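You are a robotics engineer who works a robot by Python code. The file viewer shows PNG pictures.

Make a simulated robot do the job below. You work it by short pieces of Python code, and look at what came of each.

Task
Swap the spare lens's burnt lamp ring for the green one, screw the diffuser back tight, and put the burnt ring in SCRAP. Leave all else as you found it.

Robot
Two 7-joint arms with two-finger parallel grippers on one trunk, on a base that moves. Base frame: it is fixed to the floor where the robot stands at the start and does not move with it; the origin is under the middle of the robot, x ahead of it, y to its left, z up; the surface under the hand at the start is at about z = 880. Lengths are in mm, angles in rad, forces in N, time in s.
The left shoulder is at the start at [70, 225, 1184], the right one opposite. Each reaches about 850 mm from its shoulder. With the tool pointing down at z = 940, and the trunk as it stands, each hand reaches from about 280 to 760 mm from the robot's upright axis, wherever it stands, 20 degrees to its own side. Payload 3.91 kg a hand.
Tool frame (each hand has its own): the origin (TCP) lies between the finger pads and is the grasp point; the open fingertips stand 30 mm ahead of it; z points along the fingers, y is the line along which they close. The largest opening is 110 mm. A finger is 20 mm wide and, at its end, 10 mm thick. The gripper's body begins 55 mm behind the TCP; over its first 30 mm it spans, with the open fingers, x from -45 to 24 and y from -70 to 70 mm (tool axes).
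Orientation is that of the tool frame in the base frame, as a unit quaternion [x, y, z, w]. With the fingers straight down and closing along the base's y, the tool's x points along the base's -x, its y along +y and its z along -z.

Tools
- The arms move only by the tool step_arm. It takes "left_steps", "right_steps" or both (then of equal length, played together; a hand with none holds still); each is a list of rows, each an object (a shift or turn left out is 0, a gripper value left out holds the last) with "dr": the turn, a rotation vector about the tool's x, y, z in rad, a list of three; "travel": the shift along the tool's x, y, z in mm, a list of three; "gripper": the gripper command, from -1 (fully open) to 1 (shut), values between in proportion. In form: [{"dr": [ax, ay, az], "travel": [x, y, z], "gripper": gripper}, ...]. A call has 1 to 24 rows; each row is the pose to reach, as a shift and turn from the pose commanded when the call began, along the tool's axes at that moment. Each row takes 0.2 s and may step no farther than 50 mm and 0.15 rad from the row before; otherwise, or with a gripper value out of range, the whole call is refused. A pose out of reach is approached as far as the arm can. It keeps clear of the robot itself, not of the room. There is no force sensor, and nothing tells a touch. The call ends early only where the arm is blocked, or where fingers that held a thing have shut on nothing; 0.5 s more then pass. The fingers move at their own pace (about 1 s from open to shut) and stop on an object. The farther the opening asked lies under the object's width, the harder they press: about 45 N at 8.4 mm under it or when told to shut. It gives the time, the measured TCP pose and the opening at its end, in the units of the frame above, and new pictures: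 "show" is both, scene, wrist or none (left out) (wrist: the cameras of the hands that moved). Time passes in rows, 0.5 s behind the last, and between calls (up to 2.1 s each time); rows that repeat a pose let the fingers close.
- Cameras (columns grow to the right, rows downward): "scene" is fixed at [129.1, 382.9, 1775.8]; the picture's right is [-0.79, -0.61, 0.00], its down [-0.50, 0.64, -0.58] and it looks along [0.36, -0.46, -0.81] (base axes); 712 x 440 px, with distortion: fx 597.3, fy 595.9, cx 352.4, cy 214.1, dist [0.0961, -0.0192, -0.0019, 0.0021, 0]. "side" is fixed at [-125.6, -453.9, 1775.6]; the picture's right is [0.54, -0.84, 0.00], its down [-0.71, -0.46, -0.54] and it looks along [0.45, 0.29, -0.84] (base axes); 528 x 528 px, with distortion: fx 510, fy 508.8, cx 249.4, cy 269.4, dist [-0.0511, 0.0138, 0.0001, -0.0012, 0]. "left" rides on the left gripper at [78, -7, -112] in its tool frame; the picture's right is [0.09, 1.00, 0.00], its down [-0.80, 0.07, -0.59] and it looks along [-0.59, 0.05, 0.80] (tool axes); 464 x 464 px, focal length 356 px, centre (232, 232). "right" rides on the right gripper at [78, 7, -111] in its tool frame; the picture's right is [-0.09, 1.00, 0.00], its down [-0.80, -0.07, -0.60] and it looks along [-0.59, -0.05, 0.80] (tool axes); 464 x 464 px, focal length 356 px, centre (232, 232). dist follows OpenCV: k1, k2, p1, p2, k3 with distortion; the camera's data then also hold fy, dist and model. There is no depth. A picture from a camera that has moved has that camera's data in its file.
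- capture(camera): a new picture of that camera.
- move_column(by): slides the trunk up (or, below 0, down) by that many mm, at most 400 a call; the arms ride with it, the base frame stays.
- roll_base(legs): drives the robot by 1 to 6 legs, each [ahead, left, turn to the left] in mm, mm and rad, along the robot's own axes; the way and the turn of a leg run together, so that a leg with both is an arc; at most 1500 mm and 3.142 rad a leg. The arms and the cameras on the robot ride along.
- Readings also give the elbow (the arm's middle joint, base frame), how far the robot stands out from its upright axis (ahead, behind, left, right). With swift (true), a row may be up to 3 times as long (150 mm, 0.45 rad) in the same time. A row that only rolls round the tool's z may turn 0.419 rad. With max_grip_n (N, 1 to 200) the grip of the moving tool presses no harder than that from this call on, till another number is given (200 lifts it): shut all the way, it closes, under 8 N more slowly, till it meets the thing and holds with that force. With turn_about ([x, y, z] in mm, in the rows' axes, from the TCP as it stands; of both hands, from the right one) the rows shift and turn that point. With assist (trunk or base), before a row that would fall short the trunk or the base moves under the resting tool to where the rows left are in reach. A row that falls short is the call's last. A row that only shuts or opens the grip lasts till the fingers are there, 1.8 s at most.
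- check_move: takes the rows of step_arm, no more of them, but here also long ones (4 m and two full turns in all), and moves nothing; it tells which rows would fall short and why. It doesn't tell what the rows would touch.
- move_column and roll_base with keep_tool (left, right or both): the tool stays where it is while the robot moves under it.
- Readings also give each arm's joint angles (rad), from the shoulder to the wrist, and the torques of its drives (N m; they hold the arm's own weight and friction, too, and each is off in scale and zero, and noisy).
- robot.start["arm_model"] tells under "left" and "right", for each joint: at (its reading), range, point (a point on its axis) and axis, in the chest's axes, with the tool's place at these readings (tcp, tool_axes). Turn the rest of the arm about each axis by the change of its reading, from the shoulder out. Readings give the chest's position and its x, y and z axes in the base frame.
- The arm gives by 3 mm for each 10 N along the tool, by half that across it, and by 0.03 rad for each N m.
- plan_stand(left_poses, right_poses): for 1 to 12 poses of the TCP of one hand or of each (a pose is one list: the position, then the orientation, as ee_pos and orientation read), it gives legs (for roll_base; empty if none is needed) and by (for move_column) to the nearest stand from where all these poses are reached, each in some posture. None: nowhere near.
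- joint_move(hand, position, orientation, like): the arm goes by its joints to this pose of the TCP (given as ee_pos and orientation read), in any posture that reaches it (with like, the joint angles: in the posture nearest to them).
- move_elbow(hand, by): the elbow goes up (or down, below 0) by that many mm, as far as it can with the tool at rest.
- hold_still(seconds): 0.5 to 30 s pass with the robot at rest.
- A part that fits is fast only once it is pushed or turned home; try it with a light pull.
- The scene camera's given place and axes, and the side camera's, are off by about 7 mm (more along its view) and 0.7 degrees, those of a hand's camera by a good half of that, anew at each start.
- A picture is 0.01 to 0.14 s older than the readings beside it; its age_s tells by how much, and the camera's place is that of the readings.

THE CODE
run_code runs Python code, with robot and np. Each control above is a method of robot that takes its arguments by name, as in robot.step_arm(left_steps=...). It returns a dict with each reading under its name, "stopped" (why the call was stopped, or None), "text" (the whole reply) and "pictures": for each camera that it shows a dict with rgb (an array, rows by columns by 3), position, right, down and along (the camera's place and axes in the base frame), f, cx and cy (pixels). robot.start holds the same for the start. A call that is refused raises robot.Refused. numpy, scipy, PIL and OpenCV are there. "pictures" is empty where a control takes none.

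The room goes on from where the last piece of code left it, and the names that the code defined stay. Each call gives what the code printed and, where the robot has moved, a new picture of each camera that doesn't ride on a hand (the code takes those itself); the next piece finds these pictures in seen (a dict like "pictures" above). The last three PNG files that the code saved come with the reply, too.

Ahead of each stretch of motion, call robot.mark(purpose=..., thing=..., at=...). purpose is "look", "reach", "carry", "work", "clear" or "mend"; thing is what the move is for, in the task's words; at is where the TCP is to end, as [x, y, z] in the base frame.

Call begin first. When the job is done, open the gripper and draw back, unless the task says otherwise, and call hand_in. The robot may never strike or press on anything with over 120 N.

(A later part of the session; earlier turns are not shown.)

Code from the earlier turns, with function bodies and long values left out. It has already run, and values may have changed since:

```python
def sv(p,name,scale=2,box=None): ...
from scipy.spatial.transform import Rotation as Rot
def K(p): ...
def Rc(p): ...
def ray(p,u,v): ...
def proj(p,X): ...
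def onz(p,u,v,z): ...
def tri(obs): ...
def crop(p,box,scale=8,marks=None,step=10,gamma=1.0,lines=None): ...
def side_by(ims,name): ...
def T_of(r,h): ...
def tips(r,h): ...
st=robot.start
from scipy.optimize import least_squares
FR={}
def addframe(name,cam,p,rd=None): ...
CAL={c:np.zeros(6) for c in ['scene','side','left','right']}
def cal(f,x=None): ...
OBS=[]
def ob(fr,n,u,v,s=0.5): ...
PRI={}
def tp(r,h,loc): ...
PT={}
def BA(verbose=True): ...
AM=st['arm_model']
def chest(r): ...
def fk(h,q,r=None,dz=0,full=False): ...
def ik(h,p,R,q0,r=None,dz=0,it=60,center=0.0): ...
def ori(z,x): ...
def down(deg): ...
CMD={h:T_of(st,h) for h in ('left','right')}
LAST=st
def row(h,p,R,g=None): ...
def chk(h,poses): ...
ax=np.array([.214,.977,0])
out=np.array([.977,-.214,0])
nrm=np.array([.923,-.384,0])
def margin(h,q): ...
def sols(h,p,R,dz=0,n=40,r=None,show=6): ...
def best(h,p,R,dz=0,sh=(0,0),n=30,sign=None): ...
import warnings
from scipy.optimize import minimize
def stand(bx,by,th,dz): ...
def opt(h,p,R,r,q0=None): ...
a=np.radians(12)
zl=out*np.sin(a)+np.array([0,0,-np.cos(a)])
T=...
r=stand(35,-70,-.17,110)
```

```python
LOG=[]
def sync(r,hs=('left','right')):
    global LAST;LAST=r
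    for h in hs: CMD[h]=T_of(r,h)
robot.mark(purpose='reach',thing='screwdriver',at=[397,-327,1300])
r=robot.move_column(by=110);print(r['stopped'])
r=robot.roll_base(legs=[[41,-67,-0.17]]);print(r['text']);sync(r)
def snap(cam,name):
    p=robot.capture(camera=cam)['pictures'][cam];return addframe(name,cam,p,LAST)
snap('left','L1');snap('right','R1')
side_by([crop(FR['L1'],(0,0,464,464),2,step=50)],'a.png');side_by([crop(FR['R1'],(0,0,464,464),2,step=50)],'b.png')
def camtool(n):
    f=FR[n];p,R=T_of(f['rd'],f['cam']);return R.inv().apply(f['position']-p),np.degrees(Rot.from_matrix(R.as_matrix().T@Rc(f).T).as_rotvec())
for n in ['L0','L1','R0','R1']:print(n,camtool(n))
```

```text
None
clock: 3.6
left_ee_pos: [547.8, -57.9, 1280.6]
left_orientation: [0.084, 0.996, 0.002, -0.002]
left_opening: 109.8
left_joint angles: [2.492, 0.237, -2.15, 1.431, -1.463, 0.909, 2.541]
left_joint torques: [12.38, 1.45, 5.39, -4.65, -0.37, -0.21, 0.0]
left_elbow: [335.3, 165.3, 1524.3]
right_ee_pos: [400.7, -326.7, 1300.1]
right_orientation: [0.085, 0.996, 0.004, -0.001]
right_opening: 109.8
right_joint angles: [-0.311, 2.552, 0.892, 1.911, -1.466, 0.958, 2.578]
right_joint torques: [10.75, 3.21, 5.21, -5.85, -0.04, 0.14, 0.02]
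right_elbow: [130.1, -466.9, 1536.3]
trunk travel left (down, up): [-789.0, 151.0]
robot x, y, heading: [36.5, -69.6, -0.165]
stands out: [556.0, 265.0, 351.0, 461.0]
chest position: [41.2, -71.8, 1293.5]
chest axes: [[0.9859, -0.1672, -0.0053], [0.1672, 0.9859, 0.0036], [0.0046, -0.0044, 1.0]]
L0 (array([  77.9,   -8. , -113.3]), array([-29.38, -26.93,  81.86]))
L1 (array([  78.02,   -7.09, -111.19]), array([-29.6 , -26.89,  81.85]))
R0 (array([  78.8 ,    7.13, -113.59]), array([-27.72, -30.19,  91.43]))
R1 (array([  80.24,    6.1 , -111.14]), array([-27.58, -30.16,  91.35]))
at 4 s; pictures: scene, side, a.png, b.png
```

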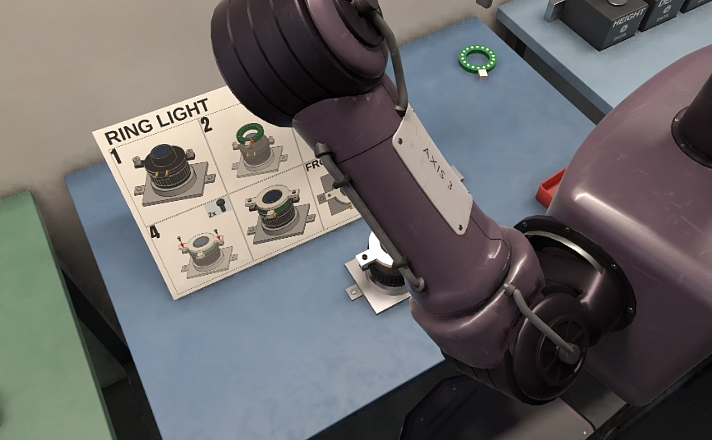

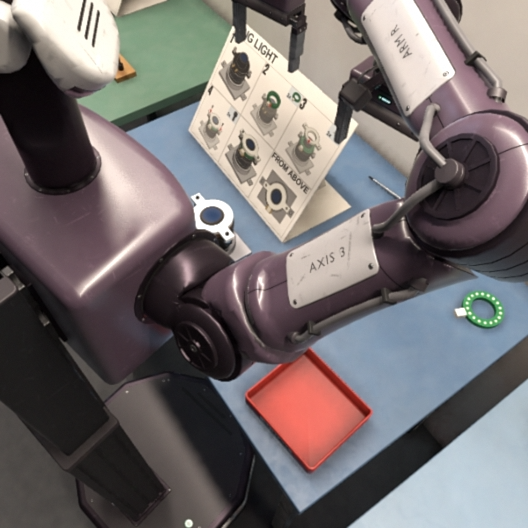

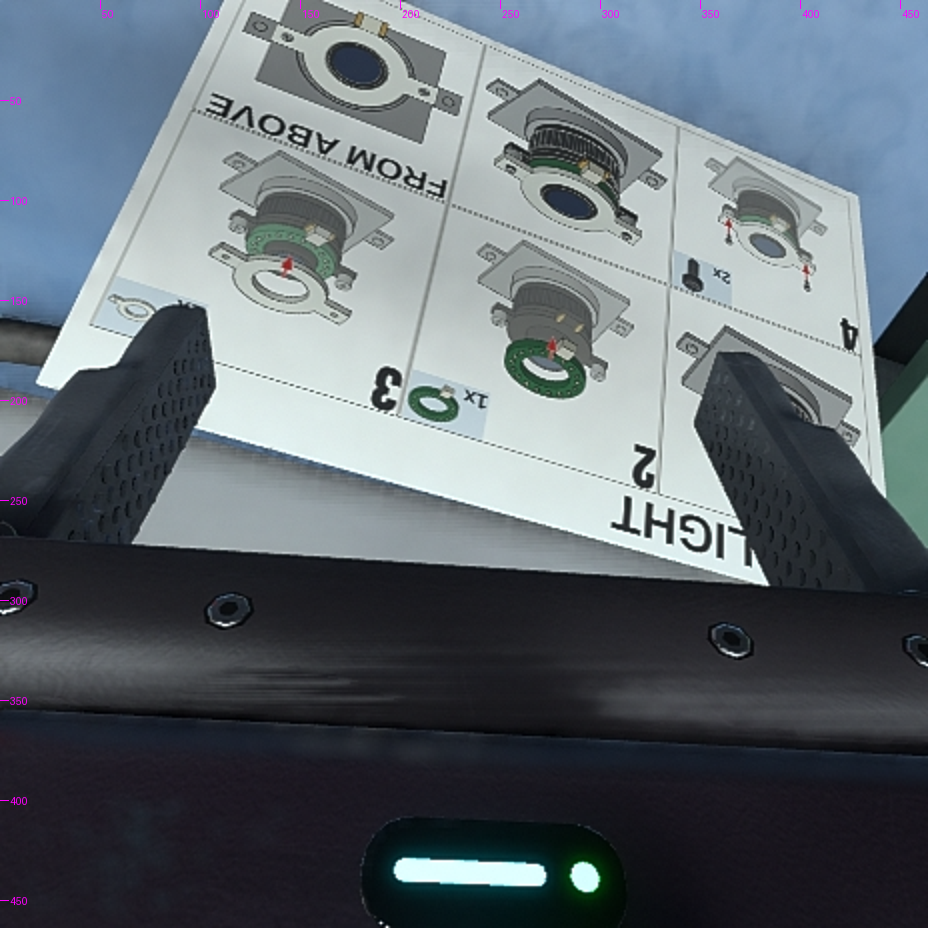

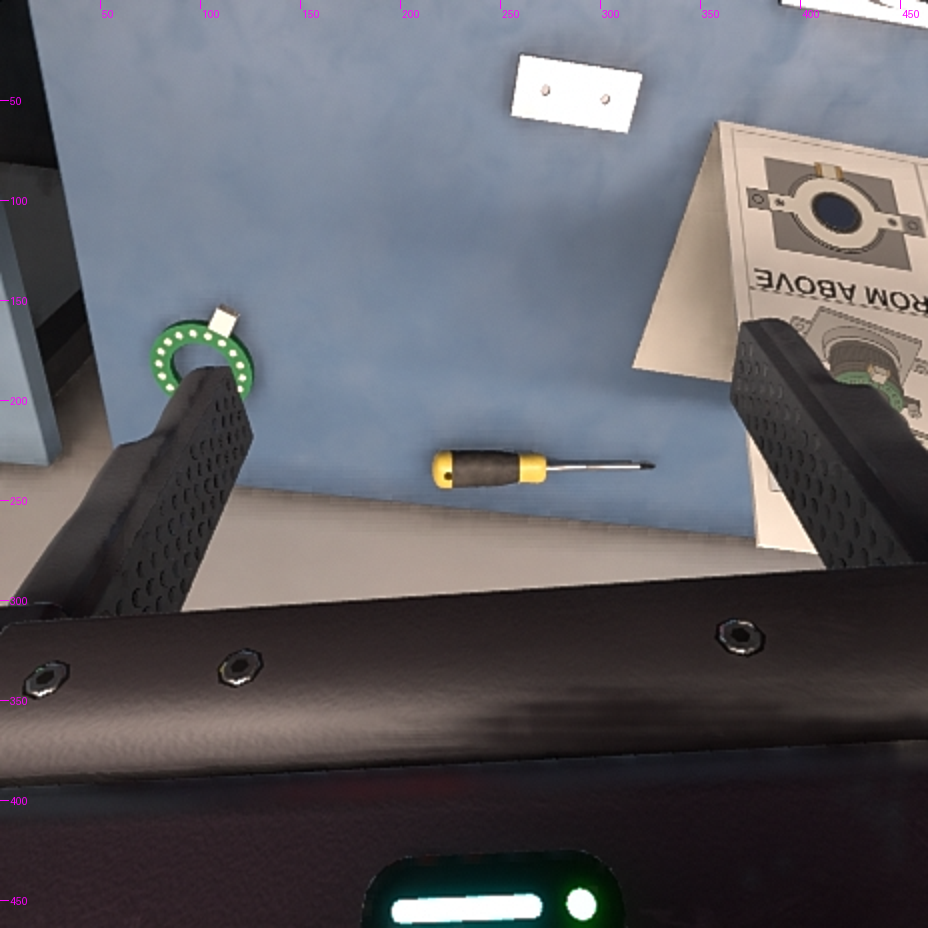

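```python
snap('scene','S1');snap('side','D1')
Rg=ori(zl,-ax)
for pt,Rt in [((500,-430,1230),down(-110)),((560,-430,1150),ori(zl,-ax)),((450,-480,1150),down(-110))]:
    m,q=opt('right',pt,Rt,LAST);print(pt,m,q)
    q0=np.array(LAST['right_joint angles'])
    for t in np.linspace(0,1,7):
        pos,RR,pts,_=fk('right',q0+(q-q0)*t,LAST,0,True);print('  ',pos.round(),RR[:,2],pts[3].round())
side_by([crop(FR['R1'],(208,215,335,255),10)],'a.png')
side_by([crop(FR['R1'],(248,20,330,75),8),crop(FR['D1'],(360,165,410,210),10)],'b.png')
```

```text
(500, -430, 1230) 0.09967167637425471 [ 2.54  0.55 -2.47  1.53 -1.37  0.79  0.87]
   [ 395. -325. 1302.] [ 0.  0. -1.] [ 133. -472. 1534.]
   [ 367. -479. 1331.] [ 0.25  0.23 -0.94] [  18. -535. 1479.]
   [ 355. -536. 1272.] [ 0.39  0.51 -0.77] [ -16. -581. 1374.]
   [ 405. -484. 1207.] [ 0.3   0.74 -0.6 ] [  43. -603. 1296.]
   [ 456. -385. 1179.] [ 0.06  0.78 -0.63] [ 143. -595. 1298.]
   [ 482. -346. 1172.] [-0.09  0.51 -0.85] [ 213. -551. 1383.]
   [ 500. -430. 1230.] [ 0. -0. -1.] [ 204. -475. 1500.]
(560, -430, 1150) 0.2736407751375442 [ 2.28  0.66 -2.29  1.56 -1.19  0.39  0.87]
   [ 395. -325. 1302.] [ 0.  0. -1.] [ 133. -472. 1534.]
   [ 380. -483. 1327.] [ 0.26  0.16 -0.95] [  25. -532. 1484.]
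   [ 369. -558. 1265.] [ 0.42  0.36 -0.83] [ -14. -577. 1388.]
   [ 417. -528. 1182.] [ 0.41  0.56 -0.72] [  28. -602. 1304.]
   [ 482. -435. 1134.] [ 0.27  0.63 -0.73] [ 120. -600. 1283.]
   [ 525. -376. 1115.] [ 0.15  0.44 -0.89] [ 204. -568. 1339.]
   [ 560. -430. 1150.] [ 0.2  -0.04 -0.98] [ 231. -508. 1442.]
(450, -480, 1150) 0.10174216938218858 [ 2.5   0.86 -2.46  1.75 -1.36  0.52  0.86]
   [ 395. -325. 1302.] [ 0.  0. -1.] [ 133. -472. 1534.]
   [ 365. -481. 1325.] [ 0.23  0.13 -0.97] [  19. -525. 1491.]
   [ 339. -550. 1266.] [ 0.36  0.35 -0.87] [ -30. -568. 1399.]
   [ 370. -520. 1188.] [ 0.34  0.56 -0.75] [   2. -596. 1317.]
   [ 418. -443. 1142.] [ 0.17  0.63 -0.76] [  81. -604. 1296.]
   [ 444. -408. 1123.] [ 0.02  0.44 -0.9 ] [ 152. -587. 1348.]
   [ 450. -480. 1150.] [ 0. -0. -1.] [ 166. -543. 1446.]
at 4 s; pictures: a.png, b.png
```

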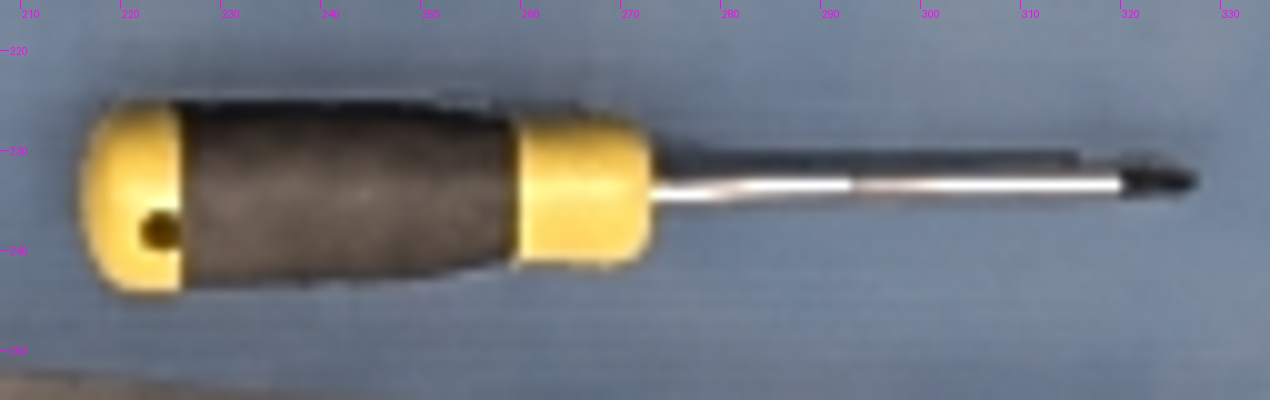

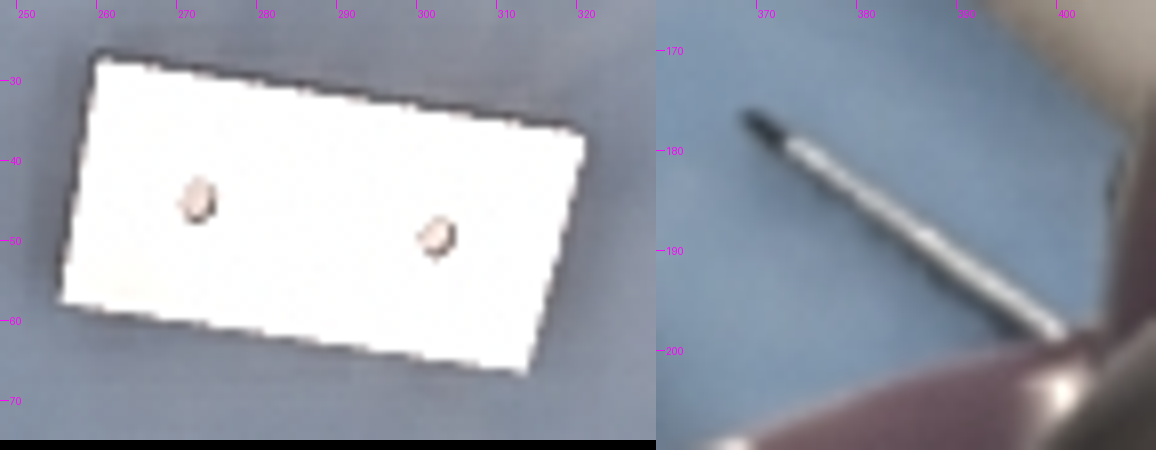

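```python
robot.mark(purpose='reach',thing='screwdriver',at=[520,-450,1180])
pt=[520,-450,1180];m,q=opt('right',pt,Rg,LAST);print(m,q)
r=robot.joint_move(hand='right',position=pt,orientation=Rg.as_quat().tolist(),like=q.tolist());print(r['text']);sync(r,['right'])
snap('right','R2');crop(FR['R2'],(0,0,464,464),2,step=50).save('a.png')
print(camtool('R2'),np.degrees((Rg.inv()*CMD['right'][1]).as_rotvec()))
```

```text
0.21691594500714168 [ 2.44  0.77 -2.35  1.68 -1.25  0.41  0.84]
clock: 9.9
left_ee_pos: [548.4, -53.1, 1281.6]
left_orientation: [0.084, 0.996, 0.0, 0.0]
left_opening: 109.8
left_joint angles: [2.491, 0.237, -2.149, 1.429, -1.464, 0.908, 2.541]
left_joint torques: [12.39, 0.67, 5.73, -4.69, -0.23, -0.03, 0.02]
left_elbow: [335.3, 166.5, 1522.6]
right_ee_pos: [521.3, -451.4, 1179.4]
right_orientation: [-0.624, 0.774, -0.078, 0.068]
right_opening: 109.8
right_joint angles: [2.433, 0.799, -2.321, 1.688, -1.272, 0.4, 0.829]
right_joint torques: [15.01, -4.31, 7.13, -3.96, 0.16, -0.08, 0.01]
right_elbow: [182.1, -526.4, 1450.4]
trunk travel left (down, up): [-789.0, 151.0]
robot x, y, heading: [37.6, -67.5, -0.169]
stands out: [613.0, 265.0, 355.0, 512.0]
chest position: [40.5, -70.1, 1293.1]
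chest axes: [[0.986, -0.1665, -0.0042], [0.1665, 0.986, 0.001], [0.004, -0.0017, 1.0]]
(array([  76.99,    8.28, -112.01]), array([-27.48, -30.18,  91.59])) [-0.13 -0.48 -0.06]
at 10 s; pictures: scene, side, a.png
```

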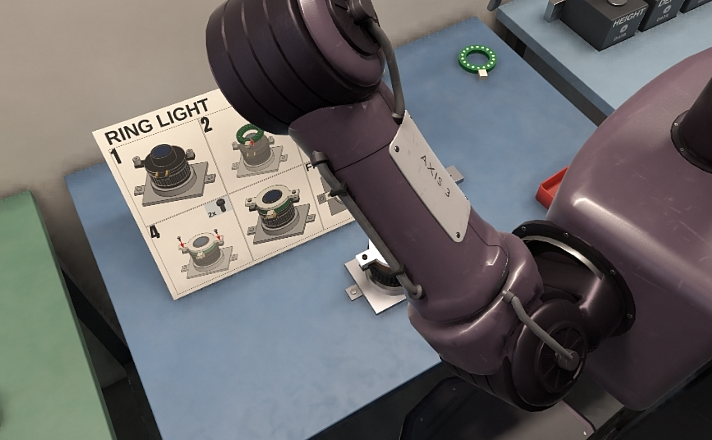

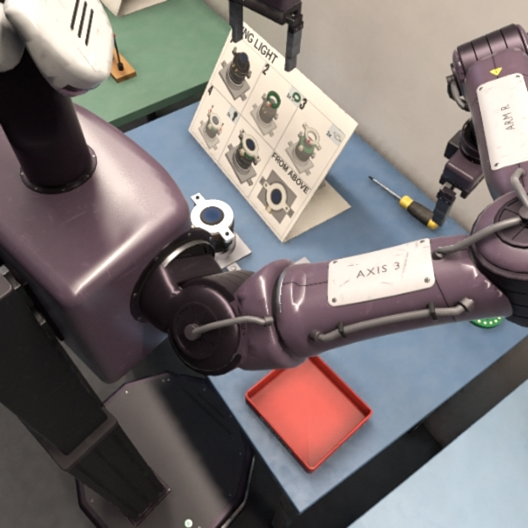

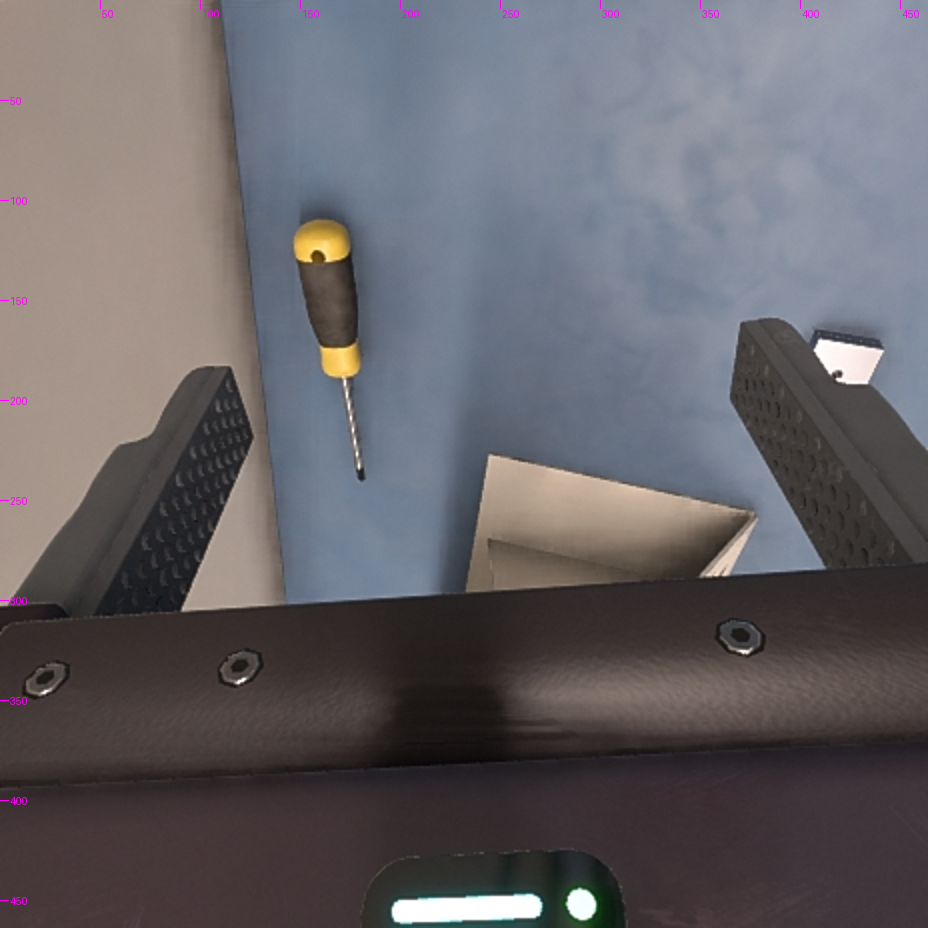

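```python
snap('side','D2')
CMD['right']=(np.array([520.6,-450.7,1179.7]),Rg*Rot.from_rotvec(np.radians([-.06,-.24,-.03])));sync(LAST,['left'])
side_by([crop(FR['R2'],(135,100,200,250),6),crop(FR['D2'],(360,165,450,240),10)],'a.png')
```

```text
at 10 s; pictures: a.png
```

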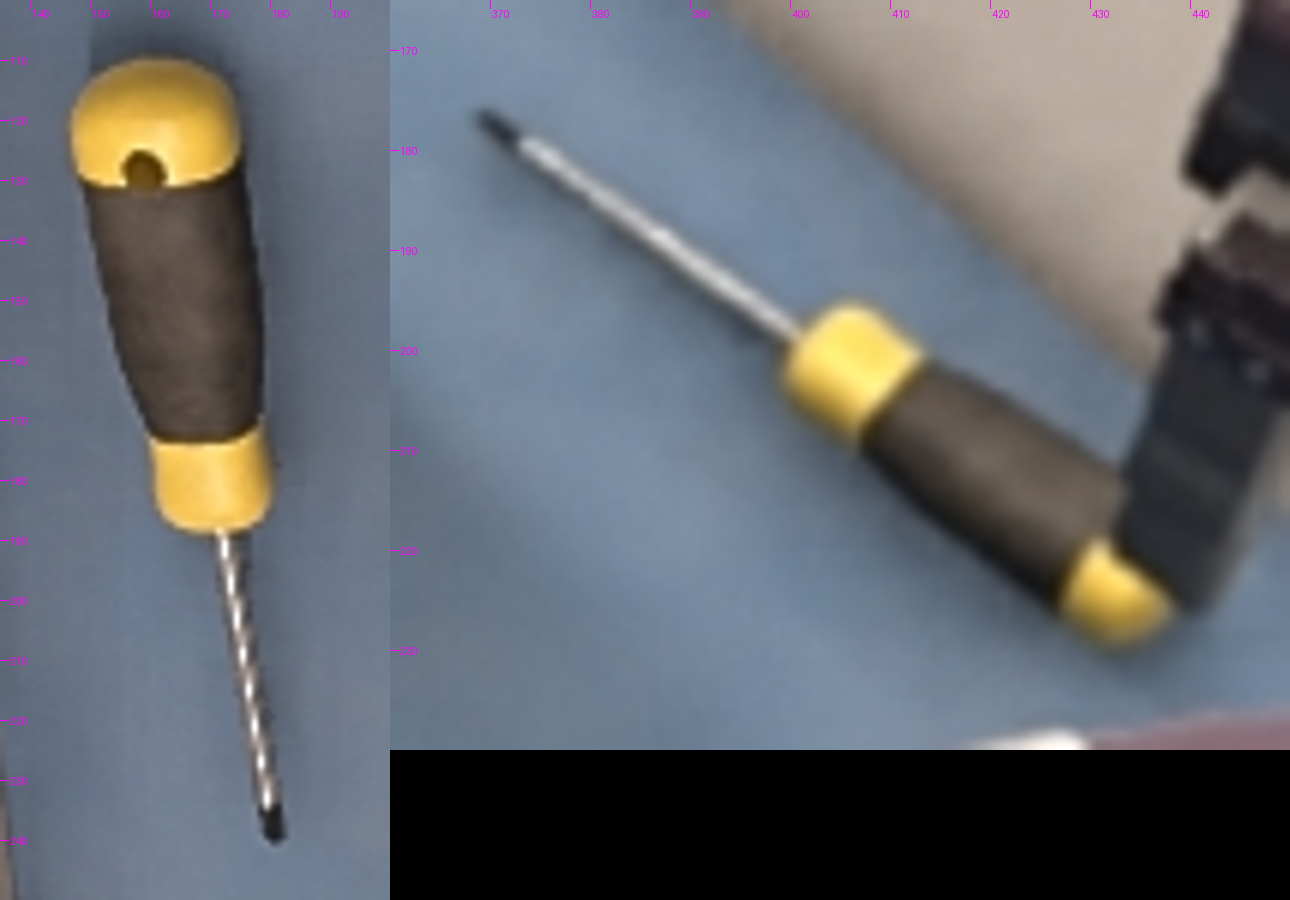

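```python
MN={'left':(np.array([78.,-7,-112]),Rot.from_rotvec(np.radians([-29.5,-26.9,81.85]))),'right':(np.array([78.,7,-111.4]),Rot.from_rotvec(np.radians([-27.6,-30.18,91.46])))}
def avgpose(ps,ws=None):
    ws=np.ones(len(ps)) if ws is None else np.array(ws,float);ws=ws/ws.sum()
    return sum(w*p for w,(p,R) in zip(ws,ps)),Rot.concatenate([R for p,R in ps]).mean(ws)
def toolread(f):
    h=f['cam'];mp,mR=MN[h];R=Rot.from_matrix(Rc(f).T)*mR.inv()
    a=T_of(f['rd'],h);Rm=Rot.concatenate([R,a[1]]).mean()
    return avgpose([a,(f['position']-Rm.apply(mp),R)])
for f in FR.values():
    if f['cam'] in MN: f['tool']=toolread(f)
def snap(cam,name):
    p=robot.capture(camera=cam)['pictures'][cam];f=addframe(name,cam,p,LAST)
    f['cmd']=dict(CMD)
    if cam in MN:f['tool']=toolread(f)
    return f
def mount(h,x=None):
    x=CAL[h] if x is None else x;mp,mR=MN[h];return mp+mR.apply(x[:3]),mR*Rot.from_rotvec(x[3:])
def mkcam(f,p,R):
    g=dict(f);g['position']=p;g['right'],g['down'],g['along']=R.as_matrix().T;return g
def tcam(h,x=None): return mkcam(dict(f=356.,cx=232.,cy=232.),*mount(h,x))
def toolof(f,d=None):
    if isinstance(f,str): f=FR[f]
    d=f.get('d',np.zeros(6)) if d is None else d
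    return f['tool'][0]+d[:3],Rot.from_rotvec(d[3:])*f['tool'][1]
def cal(f,x=None,d=None):
    if isinstance(f,str): f=FR[f]
    x=CAL[f['cam']] if x is None else x
    if f['cam'] in MN:
        p,R=toolof(f,d);mp,mR=mount(f['cam'],x);return mkcam(f,p+R.apply(mp),R*mR)
    R=Rot.from_matrix(Rc(f).T);return mkcam(f,np.array(f['position'])+R.apply(x[:3]),R*Rot.from_rotvec(x[3:]))
FING={'right':[(115.3,183.2),(126.5,218),(370.5,161.3),(365.3,199.5)],'left':[(102.5,154.3),(107.7,192.5),(358,176),(346.8,211)]}
FP=np.array([[9.5,-54.9,30],[-9.5,-54.9,30],[9.5,54.9,30],[-9.5,54.9,30]])
OBS[:]=[o for o in OBS if not(o[0] in('R0','L0') and o[1][1]=='f')]
for k in list(PRI):
    if k[1]=='f':PRI[k]=(PRI[k][0],np.ones(3)*1.2)
TOBS=[] # (hand, tool point, u, v, sigma)
for h in FING:
    for X,(u,v) in zip(FP,FING[h]):TOBS.append((h,X,u,v,1.2))
def BA(verbose=True,only=None):
    names=sorted({o[1] for o in OBS}); cams=list(CAL);frs=sorted({o[0] for o in OBS});hf=[f for f in frs if FR[f]['cam'] in MN]
    x0=[CAL[c] for c in cams]
    for n in names:
        if n in PT: x0.append(PT[n])
        elif n in PRI: x0.append(PRI[n][0])
        else: x0.append(tri([(cal(o[0]),o[2],o[3]) for o in OBS if o[1]==n])[0])
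    k0=24+3*len(names)
    x0=np.concatenate(x0+[FR[f].get('d',np.zeros(6)) for f in hf]).astype(float)
    byf={f:[o for o in OBS if o[0]==f] for f in frs}
    def res(x):
        C={c:x[6*i:6*i+6] for i,c in enumerate(cams)}; X={n:x[24+3*i:27+3*i] for i,n in enumerate(names)};Dd={f:x[k0+6*i:k0+6*i+6] for i,f in enumerate(hf)}
        r=[]
        for f in frs:
            g=cal(f,C[FR[f]['cam']],Dd.get(f)); os_=byf[f]
            uv=np.atleast_2d(proj(g,[X[o[1]] for o in os_]))
            r.append(((uv-[[o[2],o[3]] for o in os_])/np.array([[o[4]] for o in os_])).ravel())
        for f in hf:r.append(Dd[f]/(FR[f].get('sig',1)*np.array([.7,.7,.7,.002,.002,.002])))
        for h in MN:
            os_=[o for o in TOBS if o[0]==h];uv=proj(tcam(h,C[h]),[o[1] for o in os_])
            r.append(((uv-[[o[2],o[3]] for o in os_])/np.array([[o[4]] for o in os_])).ravel())
        for c in cams:
            s=[7,7,10,.012,.012,.012] if c in('scene','side') else [4,4,5,.007,.007,.007]
            r.append(C[c]/s)
        for n in names:
            if n in PRI: r.append((X[n]-PRI[n][0])/PRI[n][1])
        return np.concatenate(r)
    so=least_squares(res,x0,x_scale='jac',max_nfev=12); x=so.x
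    cov=np.linalg.pinv(so.jac.T@so.jac); sd=np.sqrt(np.diag(cov))
    for i,f in enumerate(hf):FR[f]['d']=x[k0+6*i:k0+6*i+6]
    for i,c in enumerate(cams):
        CAL[c]=x[6*i:6*i+6]
        if verbose: print(c,CAL[c][:3],np.degrees(CAL[c][3:]),'sd',sd[6*i:6*i+3],np.degrees(sd[6*i+3:6*i+6]))
    for i,n in enumerate(names):
        PT[n]=x[24+3*i:27+3*i]
        if verbose and (only is None or n in only): print(n,PT[n],sd[24+3*i:27+3*i],[(o[0],np.round(proj(cal(o[0]),PT[n])-o[2:4],1).tolist()) for o in OBS if o[1]==n])
    print('cost',so.cost*2,len(so.fun)-len(x))
FR['R1']['sig']=2.5;FR['L1']['sig']=2.5
ob('R1','sdhole',224,238);ob('R2','sdhole',159,128.5)
ob('R1','sdtip',327.9,233.1);ob('R2','sdtip',180.9,240.5);ob('D0','sdtip',368.7,176.2);ob('R0','sdtip',225,289.2)
ob('R1','sdblack',320,233.2);ob('R2','sdblack',179.9,234.3,.8);ob('D0','sdblack',373,179.2);ob('R0','sdblack',216.2,288.6)
ob('R1','h1',272.7,45);ob('R1','h2',302.6,49.6)
ob('R1','b1',259.9,27.3);ob('R1','b2',255.4,57.8);ob('R1','b3',314,66.8);ob('R1','b4',321.4,36.7)
ob('R1','cR',359.5,60.8,1);ob('R2','cR',378,257.5,1);ob('R1','cB',316.5,183.8,1);ob('R2','cB',244.5,227.5,1);ob('R0','cB',212.5,238.5,1)
ob('R1','cTR',378.5,273.5,1);ob('L1','cTR',18.5,191.5,1);ob('L1','cL',429.5,97.5,1)
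BA(only=['sdhole','sdtip','sdblack','h1','h2','sL','sR','lens','cB','cR','cL','cTR'])
for z in(895,897):
  print([onz(cal('R2'),u,v,z) for u,v in [(161,121),(170.4,181)]],[onz(cal('R1'),u,v,z) for u,v in [(216,234.6),(226,234.6),(260,234.1),(273.2,234)]])
g=cal('R2');print('dia',[w*((np.array(X)-g['position'])@g['along'])/356/np.sqrt(1+((u-232)/356)**2) for w,X,u in [(28.3,(684,-424,897),161),(19.8,(706,-345,895),170),(18.2,(703,-360,895),169)]])
```

```text
scene [ 4.71  3.76 -2.56] [-0.84 -0.39  0.4 ] sd [3.29 3.57 2.83] [0.22 0.19 0.16]
side [ 2.14 -0.55  0.57] [ 0.39  0.28 -0.29] sd [4.03 3.98 3.11] [0.22 0.21 0.16]
left [-0.   -0.68  2.84] [-0.15  0.14 -0.08] sd [0.88 0.81 0.73] [0.27 0.26 0.2 ]
right [-3.85 -3.06  1.97] [ 0.01 -0.25  0.18] sd [0.61 0.62 0.7 ] [0.19 0.16 0.17]
cB [ 637.59 -247.22  879.65] [1.91 1.44 3.21] [('R1', [-0.0, 0.1]), ('R2', [-0.1, 0.1]), ('R0', [-0.0, -0.2])]
cL [636.17 213.3  881.91] [1.87 1.48 2.12] [('S0', [0.1, 0.1]), ('L0', [0.1, 0.0]), ('D0', [0.1, 0.0]), ('L1', [-0.1, 0.1])]
cR [ 462.68 -168.17  880.76] [0.99 1.03 1.7 ] [('S0', [-0.5, -0.2]), ('R0', [-0.1, -0.2]), ('R1', [-0.3, -0.2]), ('R2', [0.5, 0.1])]
cTR [ 599.65 -230.7  1141.92] [1.59 1.07 1.73] [('S0', [-0.4, -0.8]), ('D0', [-0.1, 0.5]), ('R1', [0.1, -0.2]), ('L1', [0.1, -0.1])]
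h1 [ 412.43 -278.42  888.65] [1.04 1.17 2.45] [('S0', [0.1, 0.1]), ('R0', [0.0, -0.0]), ('R1', [0.0, 0.1])]
h2 [ 427.89 -241.45  889.08] [1.04 1.07 2.31] [('S0', [0.1, 0.1]), ('R0', [-0.1, -0.0]), ('R1', [0.1, 0.1])]
lens [378.12 -47.34 981.  ] [1.08 1.2  2.13] [('S0', [0.5, 0.1]), ('D0', [-0.5, 0.3]), ('R0', [0.0, 0.4])]
sL [400.79   4.27 979.53] [1.18 1.08 1.81] [('S0', [-0.0, -0.0]), ('D0', [-0.1, 0.1])]
sR [357.52 -98.87 979.09] [0.83 0.86 1.5 ] [('S0', [0.0, -0.0]), ('D0', [0.1, 0.1]), ('R0', [0.1, 0.0])]
sdblack [ 739.   -253.71  883.63] [2.04 1.21 2.89] [('R1', [0.2, -0.1]), ('R2', [0.1, -0.3]), ('D0', [0.0, -0.0]), ('R0', [-0.1, 0.1])]
sdhole [ 685.99 -421.55  908.43] [1.34 1.07 2.31] [('S0', [0.0, 0.1]), ('D0', [0.1, 0.0]), ('R0', [0.1, 0.0]), ('R1', [-0.1, 0.1]), ('R2', [0.0, 0.1])]
sdtip [ 744.44 -239.74  881.01] [1.8  1.23 2.72] [('R1', [-0.1, -0.2]), ('R2', [-0.1, -0.1]), ('D0', [-0.2, -0.1]), ('R0', [-0.0, 0.2])]
cost 18.82192187810714 94
[array([ 686.89, -425.89,  895.  ]), array([ 709.15, -347.72,  895.  ])] [array([ 684.55, -435.99,  895.  ]), array([ 689.23, -418.67,  895.  ]), array([ 704.05, -359.49,  895.  ]), array([ 710.01, -336.57,  895.  ])]
[array([ 685.82, -426.39,  897.  ]), array([ 707.97, -348.63,  897.  ])] [array([ 683.13, -435.51,  897.  ]), array([ 687.8 , -418.25,  897.  ]), array([ 702.56, -359.3 ,  897.  ]), array([ 708.49, -336.47,  897.  ])]
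dia [np.float64(32.924574857447254), np.float64(25.962909188010592), np.float64(23.396236111648633)]
at 10 s; pictures: none, as the robot has not moved
```

```python
from scipy.spatial.transform import Slerp
def gcmd(o): return float(np.clip(1-o/55.,-1,1))
def path(start,wps,v=40,w=0.13,n=None,smooth=0.12,ease=True):
    ps=[start]+[(np.array(p,float),R) for p,R in wps]
    c=[max(np.linalg.norm(b[0]-a[0])/v,(a[1].inv()*b[1]).magnitude()/w,1e-3) for a,b in zip(ps,ps[1:])]
    s=np.r_[0,np.cumsum(c)];N=400;ss=np.linspace(0,s[-1],N)
    Pp=np.array([np.interp(ss,s,[p[0][k] for p in ps]) for k in range(3)]).T
    Q=Slerp(s,Rot.concatenate([p[1] for p in ps]))(np.clip(ss,0,s[-1])).as_quat()
    for i in range(1,N):
        if Q[i]@Q[i-1]<0:Q[i]*=-1
    X=np.c_[Pp,Q]
    if len(ps)>2 and smooth:
        k=int(N*smooth);X=np.array([X[i-min(k,i,N-1-i):i+min(k,i,N-1-i)+1].mean(0) for i in range(N)])
    Rs=Rot.from_quat(X[:,3:]);d=np.maximum(np.linalg.norm(np.diff(X[:,:3],axis=0),axis=1)/v,(Rs[:-1].inv()*Rs[1:]).magnitude()/w)+1e-9
    cs=np.r_[0,np.cumsum(d)]
    if n is None:n=int(np.ceil(cs[-1]+(1.4 if ease else 0)-1e-3))
    n=max(n,1);wt=np.ones(n)
    if ease and n>=4:wt[[0,-1]]=.45;wt[[1,-2]]=.85
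    elif ease and n==3:wt[[0,-1]]=.6
    t=np.cumsum(wt)/wt.sum()*cs[-1]
    Y=np.array([np.interp(t,cs,X[:,k]) for k in range(7)]).T
    o=[(y[:3],Rot.from_quat(y[3:])) for y in Y];o[-1]=ps[-1];return o
NAVG={'left':2,'right':2}
def play(left=None,right=None,gl=None,gr=None,free=True,quiet=False,**kw):
    """left/right: lists of world poses; gl/gr: opening in mm (number or list per row)"""
    global LAST
    H={h:p for h,p in(('left',left),('right',right)) if p};G={'left':gl,'right':gr};n=max(len(p) for p in H.values())
    for h in H:H[h]=H[h]+[H[h][-1]]*(n-len(H[h]))
    nch=int(np.ceil(n/24));sz=int(np.ceil(n/nch))
    for a in range(0,n,sz):
        args={}
        for h in H:
            g=G[h] if isinstance(G[h],list) else [G[h]]*n
            args[h+'_steps']=[row(h,p,R,None if o is None else gcmd(o)) for (p,R),o in list(zip(H[h],g))[a:a+sz]]
        r=robot.step_arm(**args,**kw);LAST=r
        bad=False
        for h in H:
            CMD[h]=H[h][min(a+sz,n)-1];m=T_of(r,h);e=m[0]-CMD[h][0];er=np.degrees((m[1]*CMD[h][1].inv()).as_rotvec())
            LOG.append((h,CMD[h],m,r,free))
            if not quiet or r['stopped']:print(h,'t',r['clock'],'at',m[0],'err',e,er,'open',r[h+'_opening'],'q',np.array(r[h+'_joint angles']))
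            if r['stopped'] or np.linalg.norm(e)>12 or np.linalg.norm(er)>6:bad=True
        if bad:
            print('STOPPED',r['stopped']);print(r['text']);raise RuntimeError('move fell short')
    return r
def check(left=None,right=None):
    args={}
    for h,p in(('left',left),('right',right)):
        if p:
            idx=np.unique(np.round(np.linspace(0,len(p)-1,min(24,len(p)))).astype(int));args[h+'_steps']=[row(h,*p[i]) for i in idx]
    r=robot.check_move(**args);print('check:',r['text']);return 'short' not in r['text']
sax=np.array([.296,.952,-.07]);sax/=np.linalg.norm(sax);sout=np.array([.955,-.297,0])
a=np.radians(10);zl=sout*np.sin(a)-np.cross(sout,sax)*np.cos(a);print(zl)
Rg=ori(zl,-sax);gp=np.array([710.3,-348,891.7]);pg=gp-zl*21.5
pre=pg-zl*60
pp=path(CMD['right'],[(pg-zl*140+[-10,-25,0],Rg),(pre,Rg)],v=35)
ok=check(right=pp+[(pg,Rg)]);print(len(pp),opt('right',pg,Rg,LAST))
q=np.array(LAST['right_joint angles'])
for p,R in pp+[(pg,Rg)]:
    q,e,_=ik('right',p,R,q,LAST,center=.2);pts=fk('right',q,LAST,0,True)[2]
    print(q,pts[3].round(),pts[4].round(),min(np.linalg.norm(pts[3]+(pts[4]-pts[3])*t-PT['cTR']) for t in np.linspace(0,1,20)).round())
```

```text
[ 0.15 -0.12 -0.98]
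check: right hand would fall short: row 12 (row 12: joint 3 at its end (1 is at the shoulder); short by 20.0 mm and 0.0 rad; another posture of the arm reaches the last pose; with assist the robot looks for a place from which the rows are in reach)
11 (np.float64(-0.22509387179945992), array([ 1.42, -0.16, -2.79,  0.26, -0.74,  0.83,  1.13]))
[ 2.31  0.79 -2.2   1.62 -1.33  0.34  0.81] [ 205. -530. 1434.] [ 465. -412. 1423.] 360.0
[ 2.21  0.73 -2.14  1.56 -1.33  0.31  0.83] [ 228. -520. 1425.] [ 486. -400. 1408.] 335.0
[ 2.13  0.65 -2.11  1.47 -1.31  0.29  0.84] [ 253. -505. 1416.] [ 511. -384. 1391.] 306.0
[ 2.05  0.57 -2.1   1.37 -1.3   0.28  0.85] [ 277. -486. 1406.] [ 536. -368. 1373.] 277.0
[ 1.98  0.47 -2.09  1.24 -1.28  0.28  0.85] [ 300. -464. 1393.] [ 560. -352. 1355.] 248.0
[ 1.91  0.37 -2.08  1.1  -1.28  0.28  0.84] [ 322. -438. 1378.] [ 585. -335. 1336.] 221.0
[ 1.83  0.25 -2.08  0.92 -1.28  0.3   0.8 ] [ 341. -408. 1359.] [ 609. -317. 1317.] 196.0
[ 1.74  0.14 -2.09  0.73 -1.28  0.31  0.75] [ 356. -377. 1335.] [ 629. -303. 1293.] 170.0
[ 1.65  0.05 -2.09  0.55 -1.26  0.32  0.7 ] [ 364. -350. 1308.] [ 641. -294. 1264.] 143.0
[ 1.58 -0.05 -2.18  0.38 -1.22  0.4   0.68] [ 368. -322. 1283.] [ 647. -284. 1235.] 115.0
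[ 1.56 -0.09 -2.35  0.36 -1.12  0.54  0.77] [ 368. -312. 1276.] [ 644. -275. 1215.] 94.0
[ 1.48 -0.09 -2.57  0.39 -0.87  0.66  1.  ] [ 365. -313. 1250.] [ 632. -282. 1152.] 58.0
at 10 s; pictures: scene, side
```

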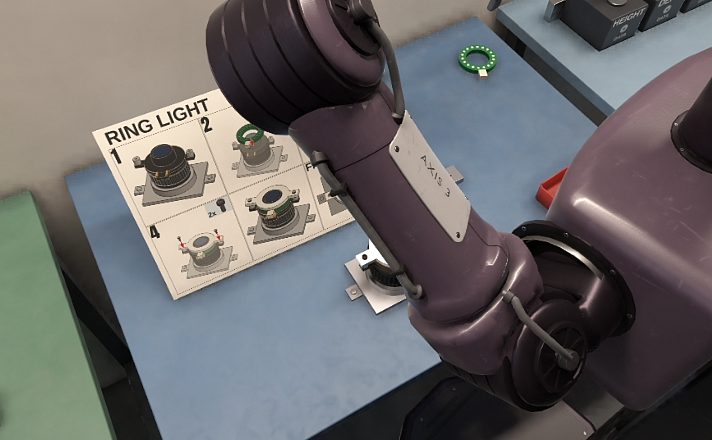

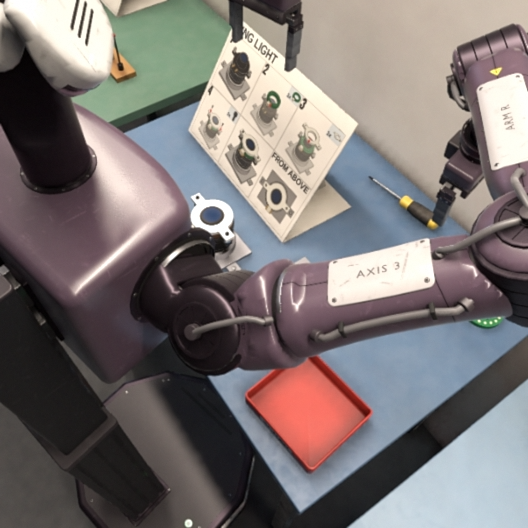

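```python
def sdgrasp(lean,pitch,d=7.5):
    a=np.radians(lean);z=sout*np.sin(a)-np.cross(sout,sax)*np.cos(a);b=np.radians(pitch);z=z*np.cos(b)+sax*np.sin(b)
    return gp-z*(30-d),ori(z,-sax),z
for lean,pitch in [(10,15),(10,20),(12,15),(12,20),(8,20),(8,15)]:
    pg,Rg,zl=sdgrasp(lean,pitch);print(lean,pitch)
    pp=path(CMD['right'],[(pg-zl*140,Rg),(pg,Rg)],v=35);check(right=pp)
    for dz in (0,-50):
        r=dict(LAST);r['chest position']=(np.array(LAST['chest position'])+[3,0,dz]).tolist()
        m,q=opt('right',pg,Rg,r);pts=fk('right',q,r,0,True)[2]
        print('  ',dz,'%.2f'%m,q,pts[3].round(),pts[4].round(),min(np.linalg.norm(pts[3]+(pts[4]-pts[3])*t-PT['cTR']) for t in np.linspace(0,1,20)).round(),'wall',max((pg+Rg.apply([x,y,-55]))@nrm for x in(-45,24) for y in(-70,70)))
```

```text
10 15
check: every row is in reach
   0 0.39 [ 1.46  0.09 -2.17  0.43 -0.88  0.54  0.72] [ 362. -363. 1248.] [ 633. -350. 1160.] 124.0 wall 849.470070636694
   -50 0.48 [ 1.57  0.17 -2.09  0.57 -0.99  0.47  0.7 ] [ 360. -384. 1232.] [ 635. -354. 1163.] 129.0 wall 849.470070636694
10 20
check: every row is in reach
   0 0.45 [ 1.46  0.16 -2.11  0.49 -0.83  0.55  0.7 ] [ 357. -383. 1248.] [ 628. -373. 1157.] 144.0 wall 850.7299852542304
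   -50 0.53 [ 1.56  0.23 -2.04  0.62 -0.94  0.5   0.68] [ 354. -403. 1230.] [ 629. -376. 1159.] 149.0 wall 850.7299852542304
12 15
check: every row is in reach
   0 0.50 [ 1.46  0.16 -2.07  0.53 -0.89  0.41  0.69] [ 358. -381. 1252.] [ 628. -356. 1162.] 130.0 wall 846.6519885786846
   -50 0.51 [ 1.58  0.22 -2.06  0.68 -0.96  0.39  0.72] [ 355. -400. 1236.] [ 628. -357. 1162.] 131.0 wall 846.6519885786846
12 20
check: every row is in reach
   0 0.54 [ 1.45  0.22 -2.03  0.57 -0.84  0.44  0.67] [ 352. -399. 1250.] [ 622. -377. 1158.] 149.0 wall 848.0491577263158
   -50 0.56 [ 1.56  0.29 -2.01  0.71 -0.91  0.42  0.7 ] [ 348. -417. 1233.] [ 621. -379. 1158.] 150.0 wall 848.0491577263158
8 20
check: every row is in reach
   0 0.35 [ 1.44  0.1  -2.22  0.38 -0.81  0.68  0.75] [ 360. -365. 1242.] [ 632. -367. 1154.] 138.0 wall 853.3414134929196
   -50 0.47 [ 1.55  0.17 -2.09  0.51 -0.96  0.59  0.67] [ 359. -385. 1226.] [ 637. -372. 1159.] 145.0 wall 853.3414134929196
8 15
check: every row is in reach
   0 0.26 [ 1.43  0.01 -2.31  0.29 -0.86  0.7   0.77] [ 364. -341. 1237.] [ 637. -344. 1156.] 116.0 wall 852.2196335655188
   -50 0.40 [ 1.55  0.09 -2.16  0.44 -1.01  0.59  0.68] [ 365. -363. 1225.] [ 643. -349. 1161.] 123.0 wall 852.2196335655188
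at 10 s; pictures: scene, side
```

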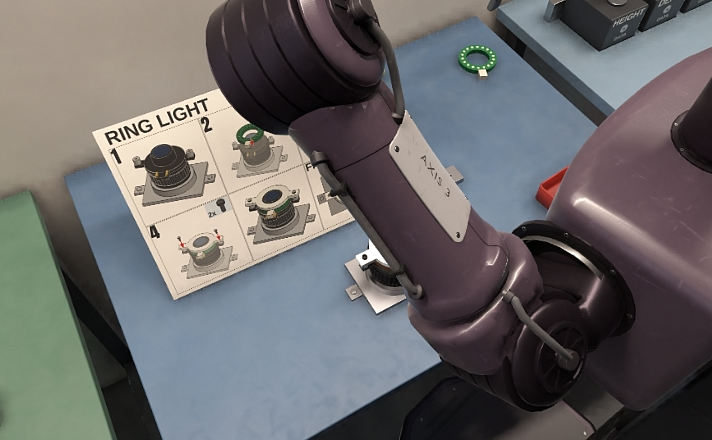

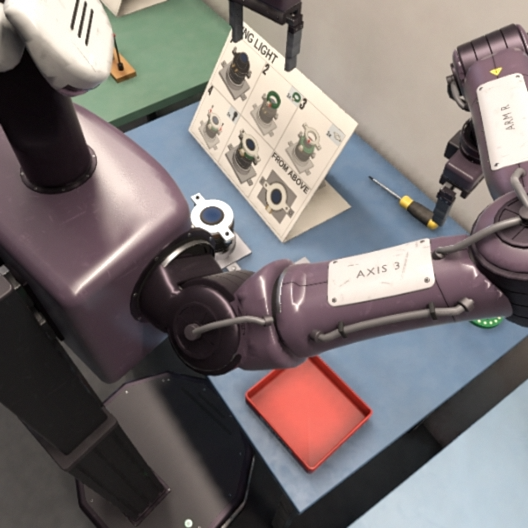

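```python
pg,Rg,zl=sdgrasp(9,18,7)
robot.mark(purpose='reach',thing='screwdriver',at=pg.tolist())
pp=path(CMD['right'],[(pg-zl*130+[-10,0,0],Rg),(pg-zl*45,Rg)],v=35)
if check(right=pp):
    play(right=pp,gr=44)
    snap('right','R3');g=cal('R3');print(LAST['right_elbow'],LAST['chest position'])
    crop(FR['R3'],(0,0,464,464),2,step=50,marks=proj(g,[gp,PT['sdtip'],PT['sdhole']])).save('a.png')
```

```text
check: every row is in reach
right t 13.2 at [ 696.4 -363.2  956.2] err [ 0.66 -2.46 -0.7 ] [-0.33 -0.34  0.11] open 43.8 q [ 1.61  0.27 -2.16  0.72 -0.87  0.52  0.78]
[345.7, -409.3, 1293.9] [42.7, -67.5, 1294.6]
at 13 s; pictures: scene, side, a.png
```

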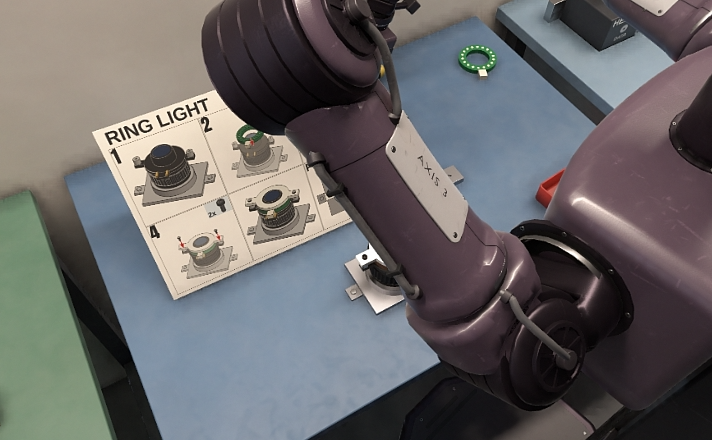

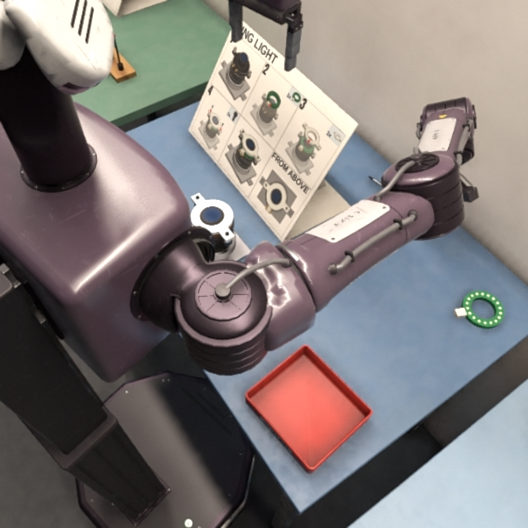

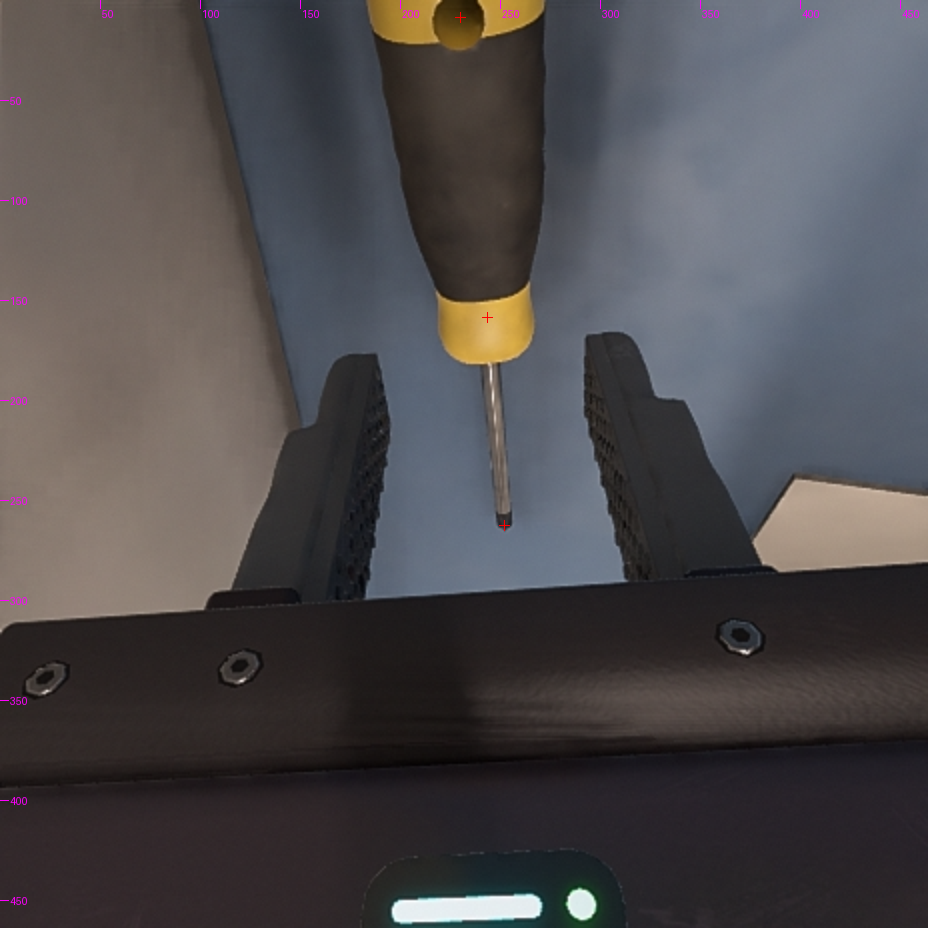

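```python
ob('R3','sdhole',229.6,11,1);ob('R3','sdtip',252.5,264.5,1.5);ob('R3','cB',397.5,237,1)
BA(only=['sdhole','sdtip','cB'])
tc=tcam('right')
def cylpt(cam,u1,v1,u2,v2,dia):
    o,a=ray(cam,u1,v1);_,b=ray(cam,u2,v2);h=np.arccos(a@b)/2;m=(a+b)/np.linalg.norm(a+b);return o+m*dia/2/np.sin(h)
print('collar tool',cylpt(tc,219.6,163,267.4,160,26),'world',cylpt(cal('R3'),219.6,163,267.4,160,26))
p,R=toolof('R3');print(R.inv().apply(np.array([gp,PT['sdtip'],PT['sdhole']])-p), p-CMD['right'][0])
```

```text
scene [ 5.11  4.06 -2.54] [-0.82 -0.42  0.4 ] sd [3.13 3.42 2.77] [0.21 0.18 0.16]
side [ 2.01 -0.32  1.  ] [ 0.42  0.3  -0.33] sd [4.01 3.95 2.85] [0.21 0.21 0.14]
left [-0.02 -0.7   2.83] [-0.16  0.14 -0.08] sd [0.87 0.81 0.73] [0.27 0.26 0.2 ]
right [-3.83 -3.19  1.91] [-0.04 -0.26  0.17] sd [0.57 0.54 0.68] [0.15 0.15 0.17]
cB [ 637.66 -247.37  878.52] [0.88 1.28 1.52] [('R1', [-0.3, -0.3]), ('R2', [0.0, -0.7]), ('R0', [-0.2, -0.8]), ('R3', [-0.3, 0.7])]
sdhole [ 686.15 -421.24  908.88] [0.91 0.75 1.87] [('S0', [0.0, 0.1]), ('D0', [0.1, -0.0]), ('R0', [0.2, 0.1]), ('R1', [-0.1, 0.1]), ('R2', [-0.0, 0.2]), ('R3', [0.1, -0.3])]
sdtip [ 744.12 -239.63  881.93] [1.18 1.1  1.78] [('R1', [-0.1, -0.1]), ('R2', [-0.0, 0.1]), ('D0', [-0.2, -0.1]), ('R0', [-0.1, 0.2]), ('R3', [0.2, -0.8])]
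cost 21.572025900201265 100
collar tool [-4.98  1.26 70.66] world [ 711.68 -345.4   890.57]
[[  -2.47    1.65   68.8 ]
 [-110.42    1.7   105.27]
 [  68.33    1.13   33.73]] [ 0.55 -2.59  0.46]
at 13 s; pictures: none, as the robot has not moved
```

```python
def rel(h,t,dr=(0,0,0)):
    p,R=CMD[h];return p+R.apply(t),R*Rot.from_rotvec(dr)
tg=rel('right',[-2.0,1.5,46.0])
pp=path(CMD['right'],[tg],v=16)
play(right=pp+[tg],gr=[36]*len(pp)+[0])
SDPICK=dict(cmd=CMD['right'],meas=T_of(LAST,'right'),q=LAST['right_joint angles'])
snap('right','R4');SDPICK['tool']=FR['R4']['tool']
crop(FR['R4'],(0,0,464,464),2,step=50).save('a.png')
```

```text
right t 15.3 at [ 705.4 -350.8  914.5] err [ 0.75 -0.98  1.46] [-0.16 -0.22  0.3 ] open 25.1 q [ 1.48  0.14 -2.21  0.5  -0.81  0.59  0.78]
at 15 s; pictures: scene, side, a.png
```

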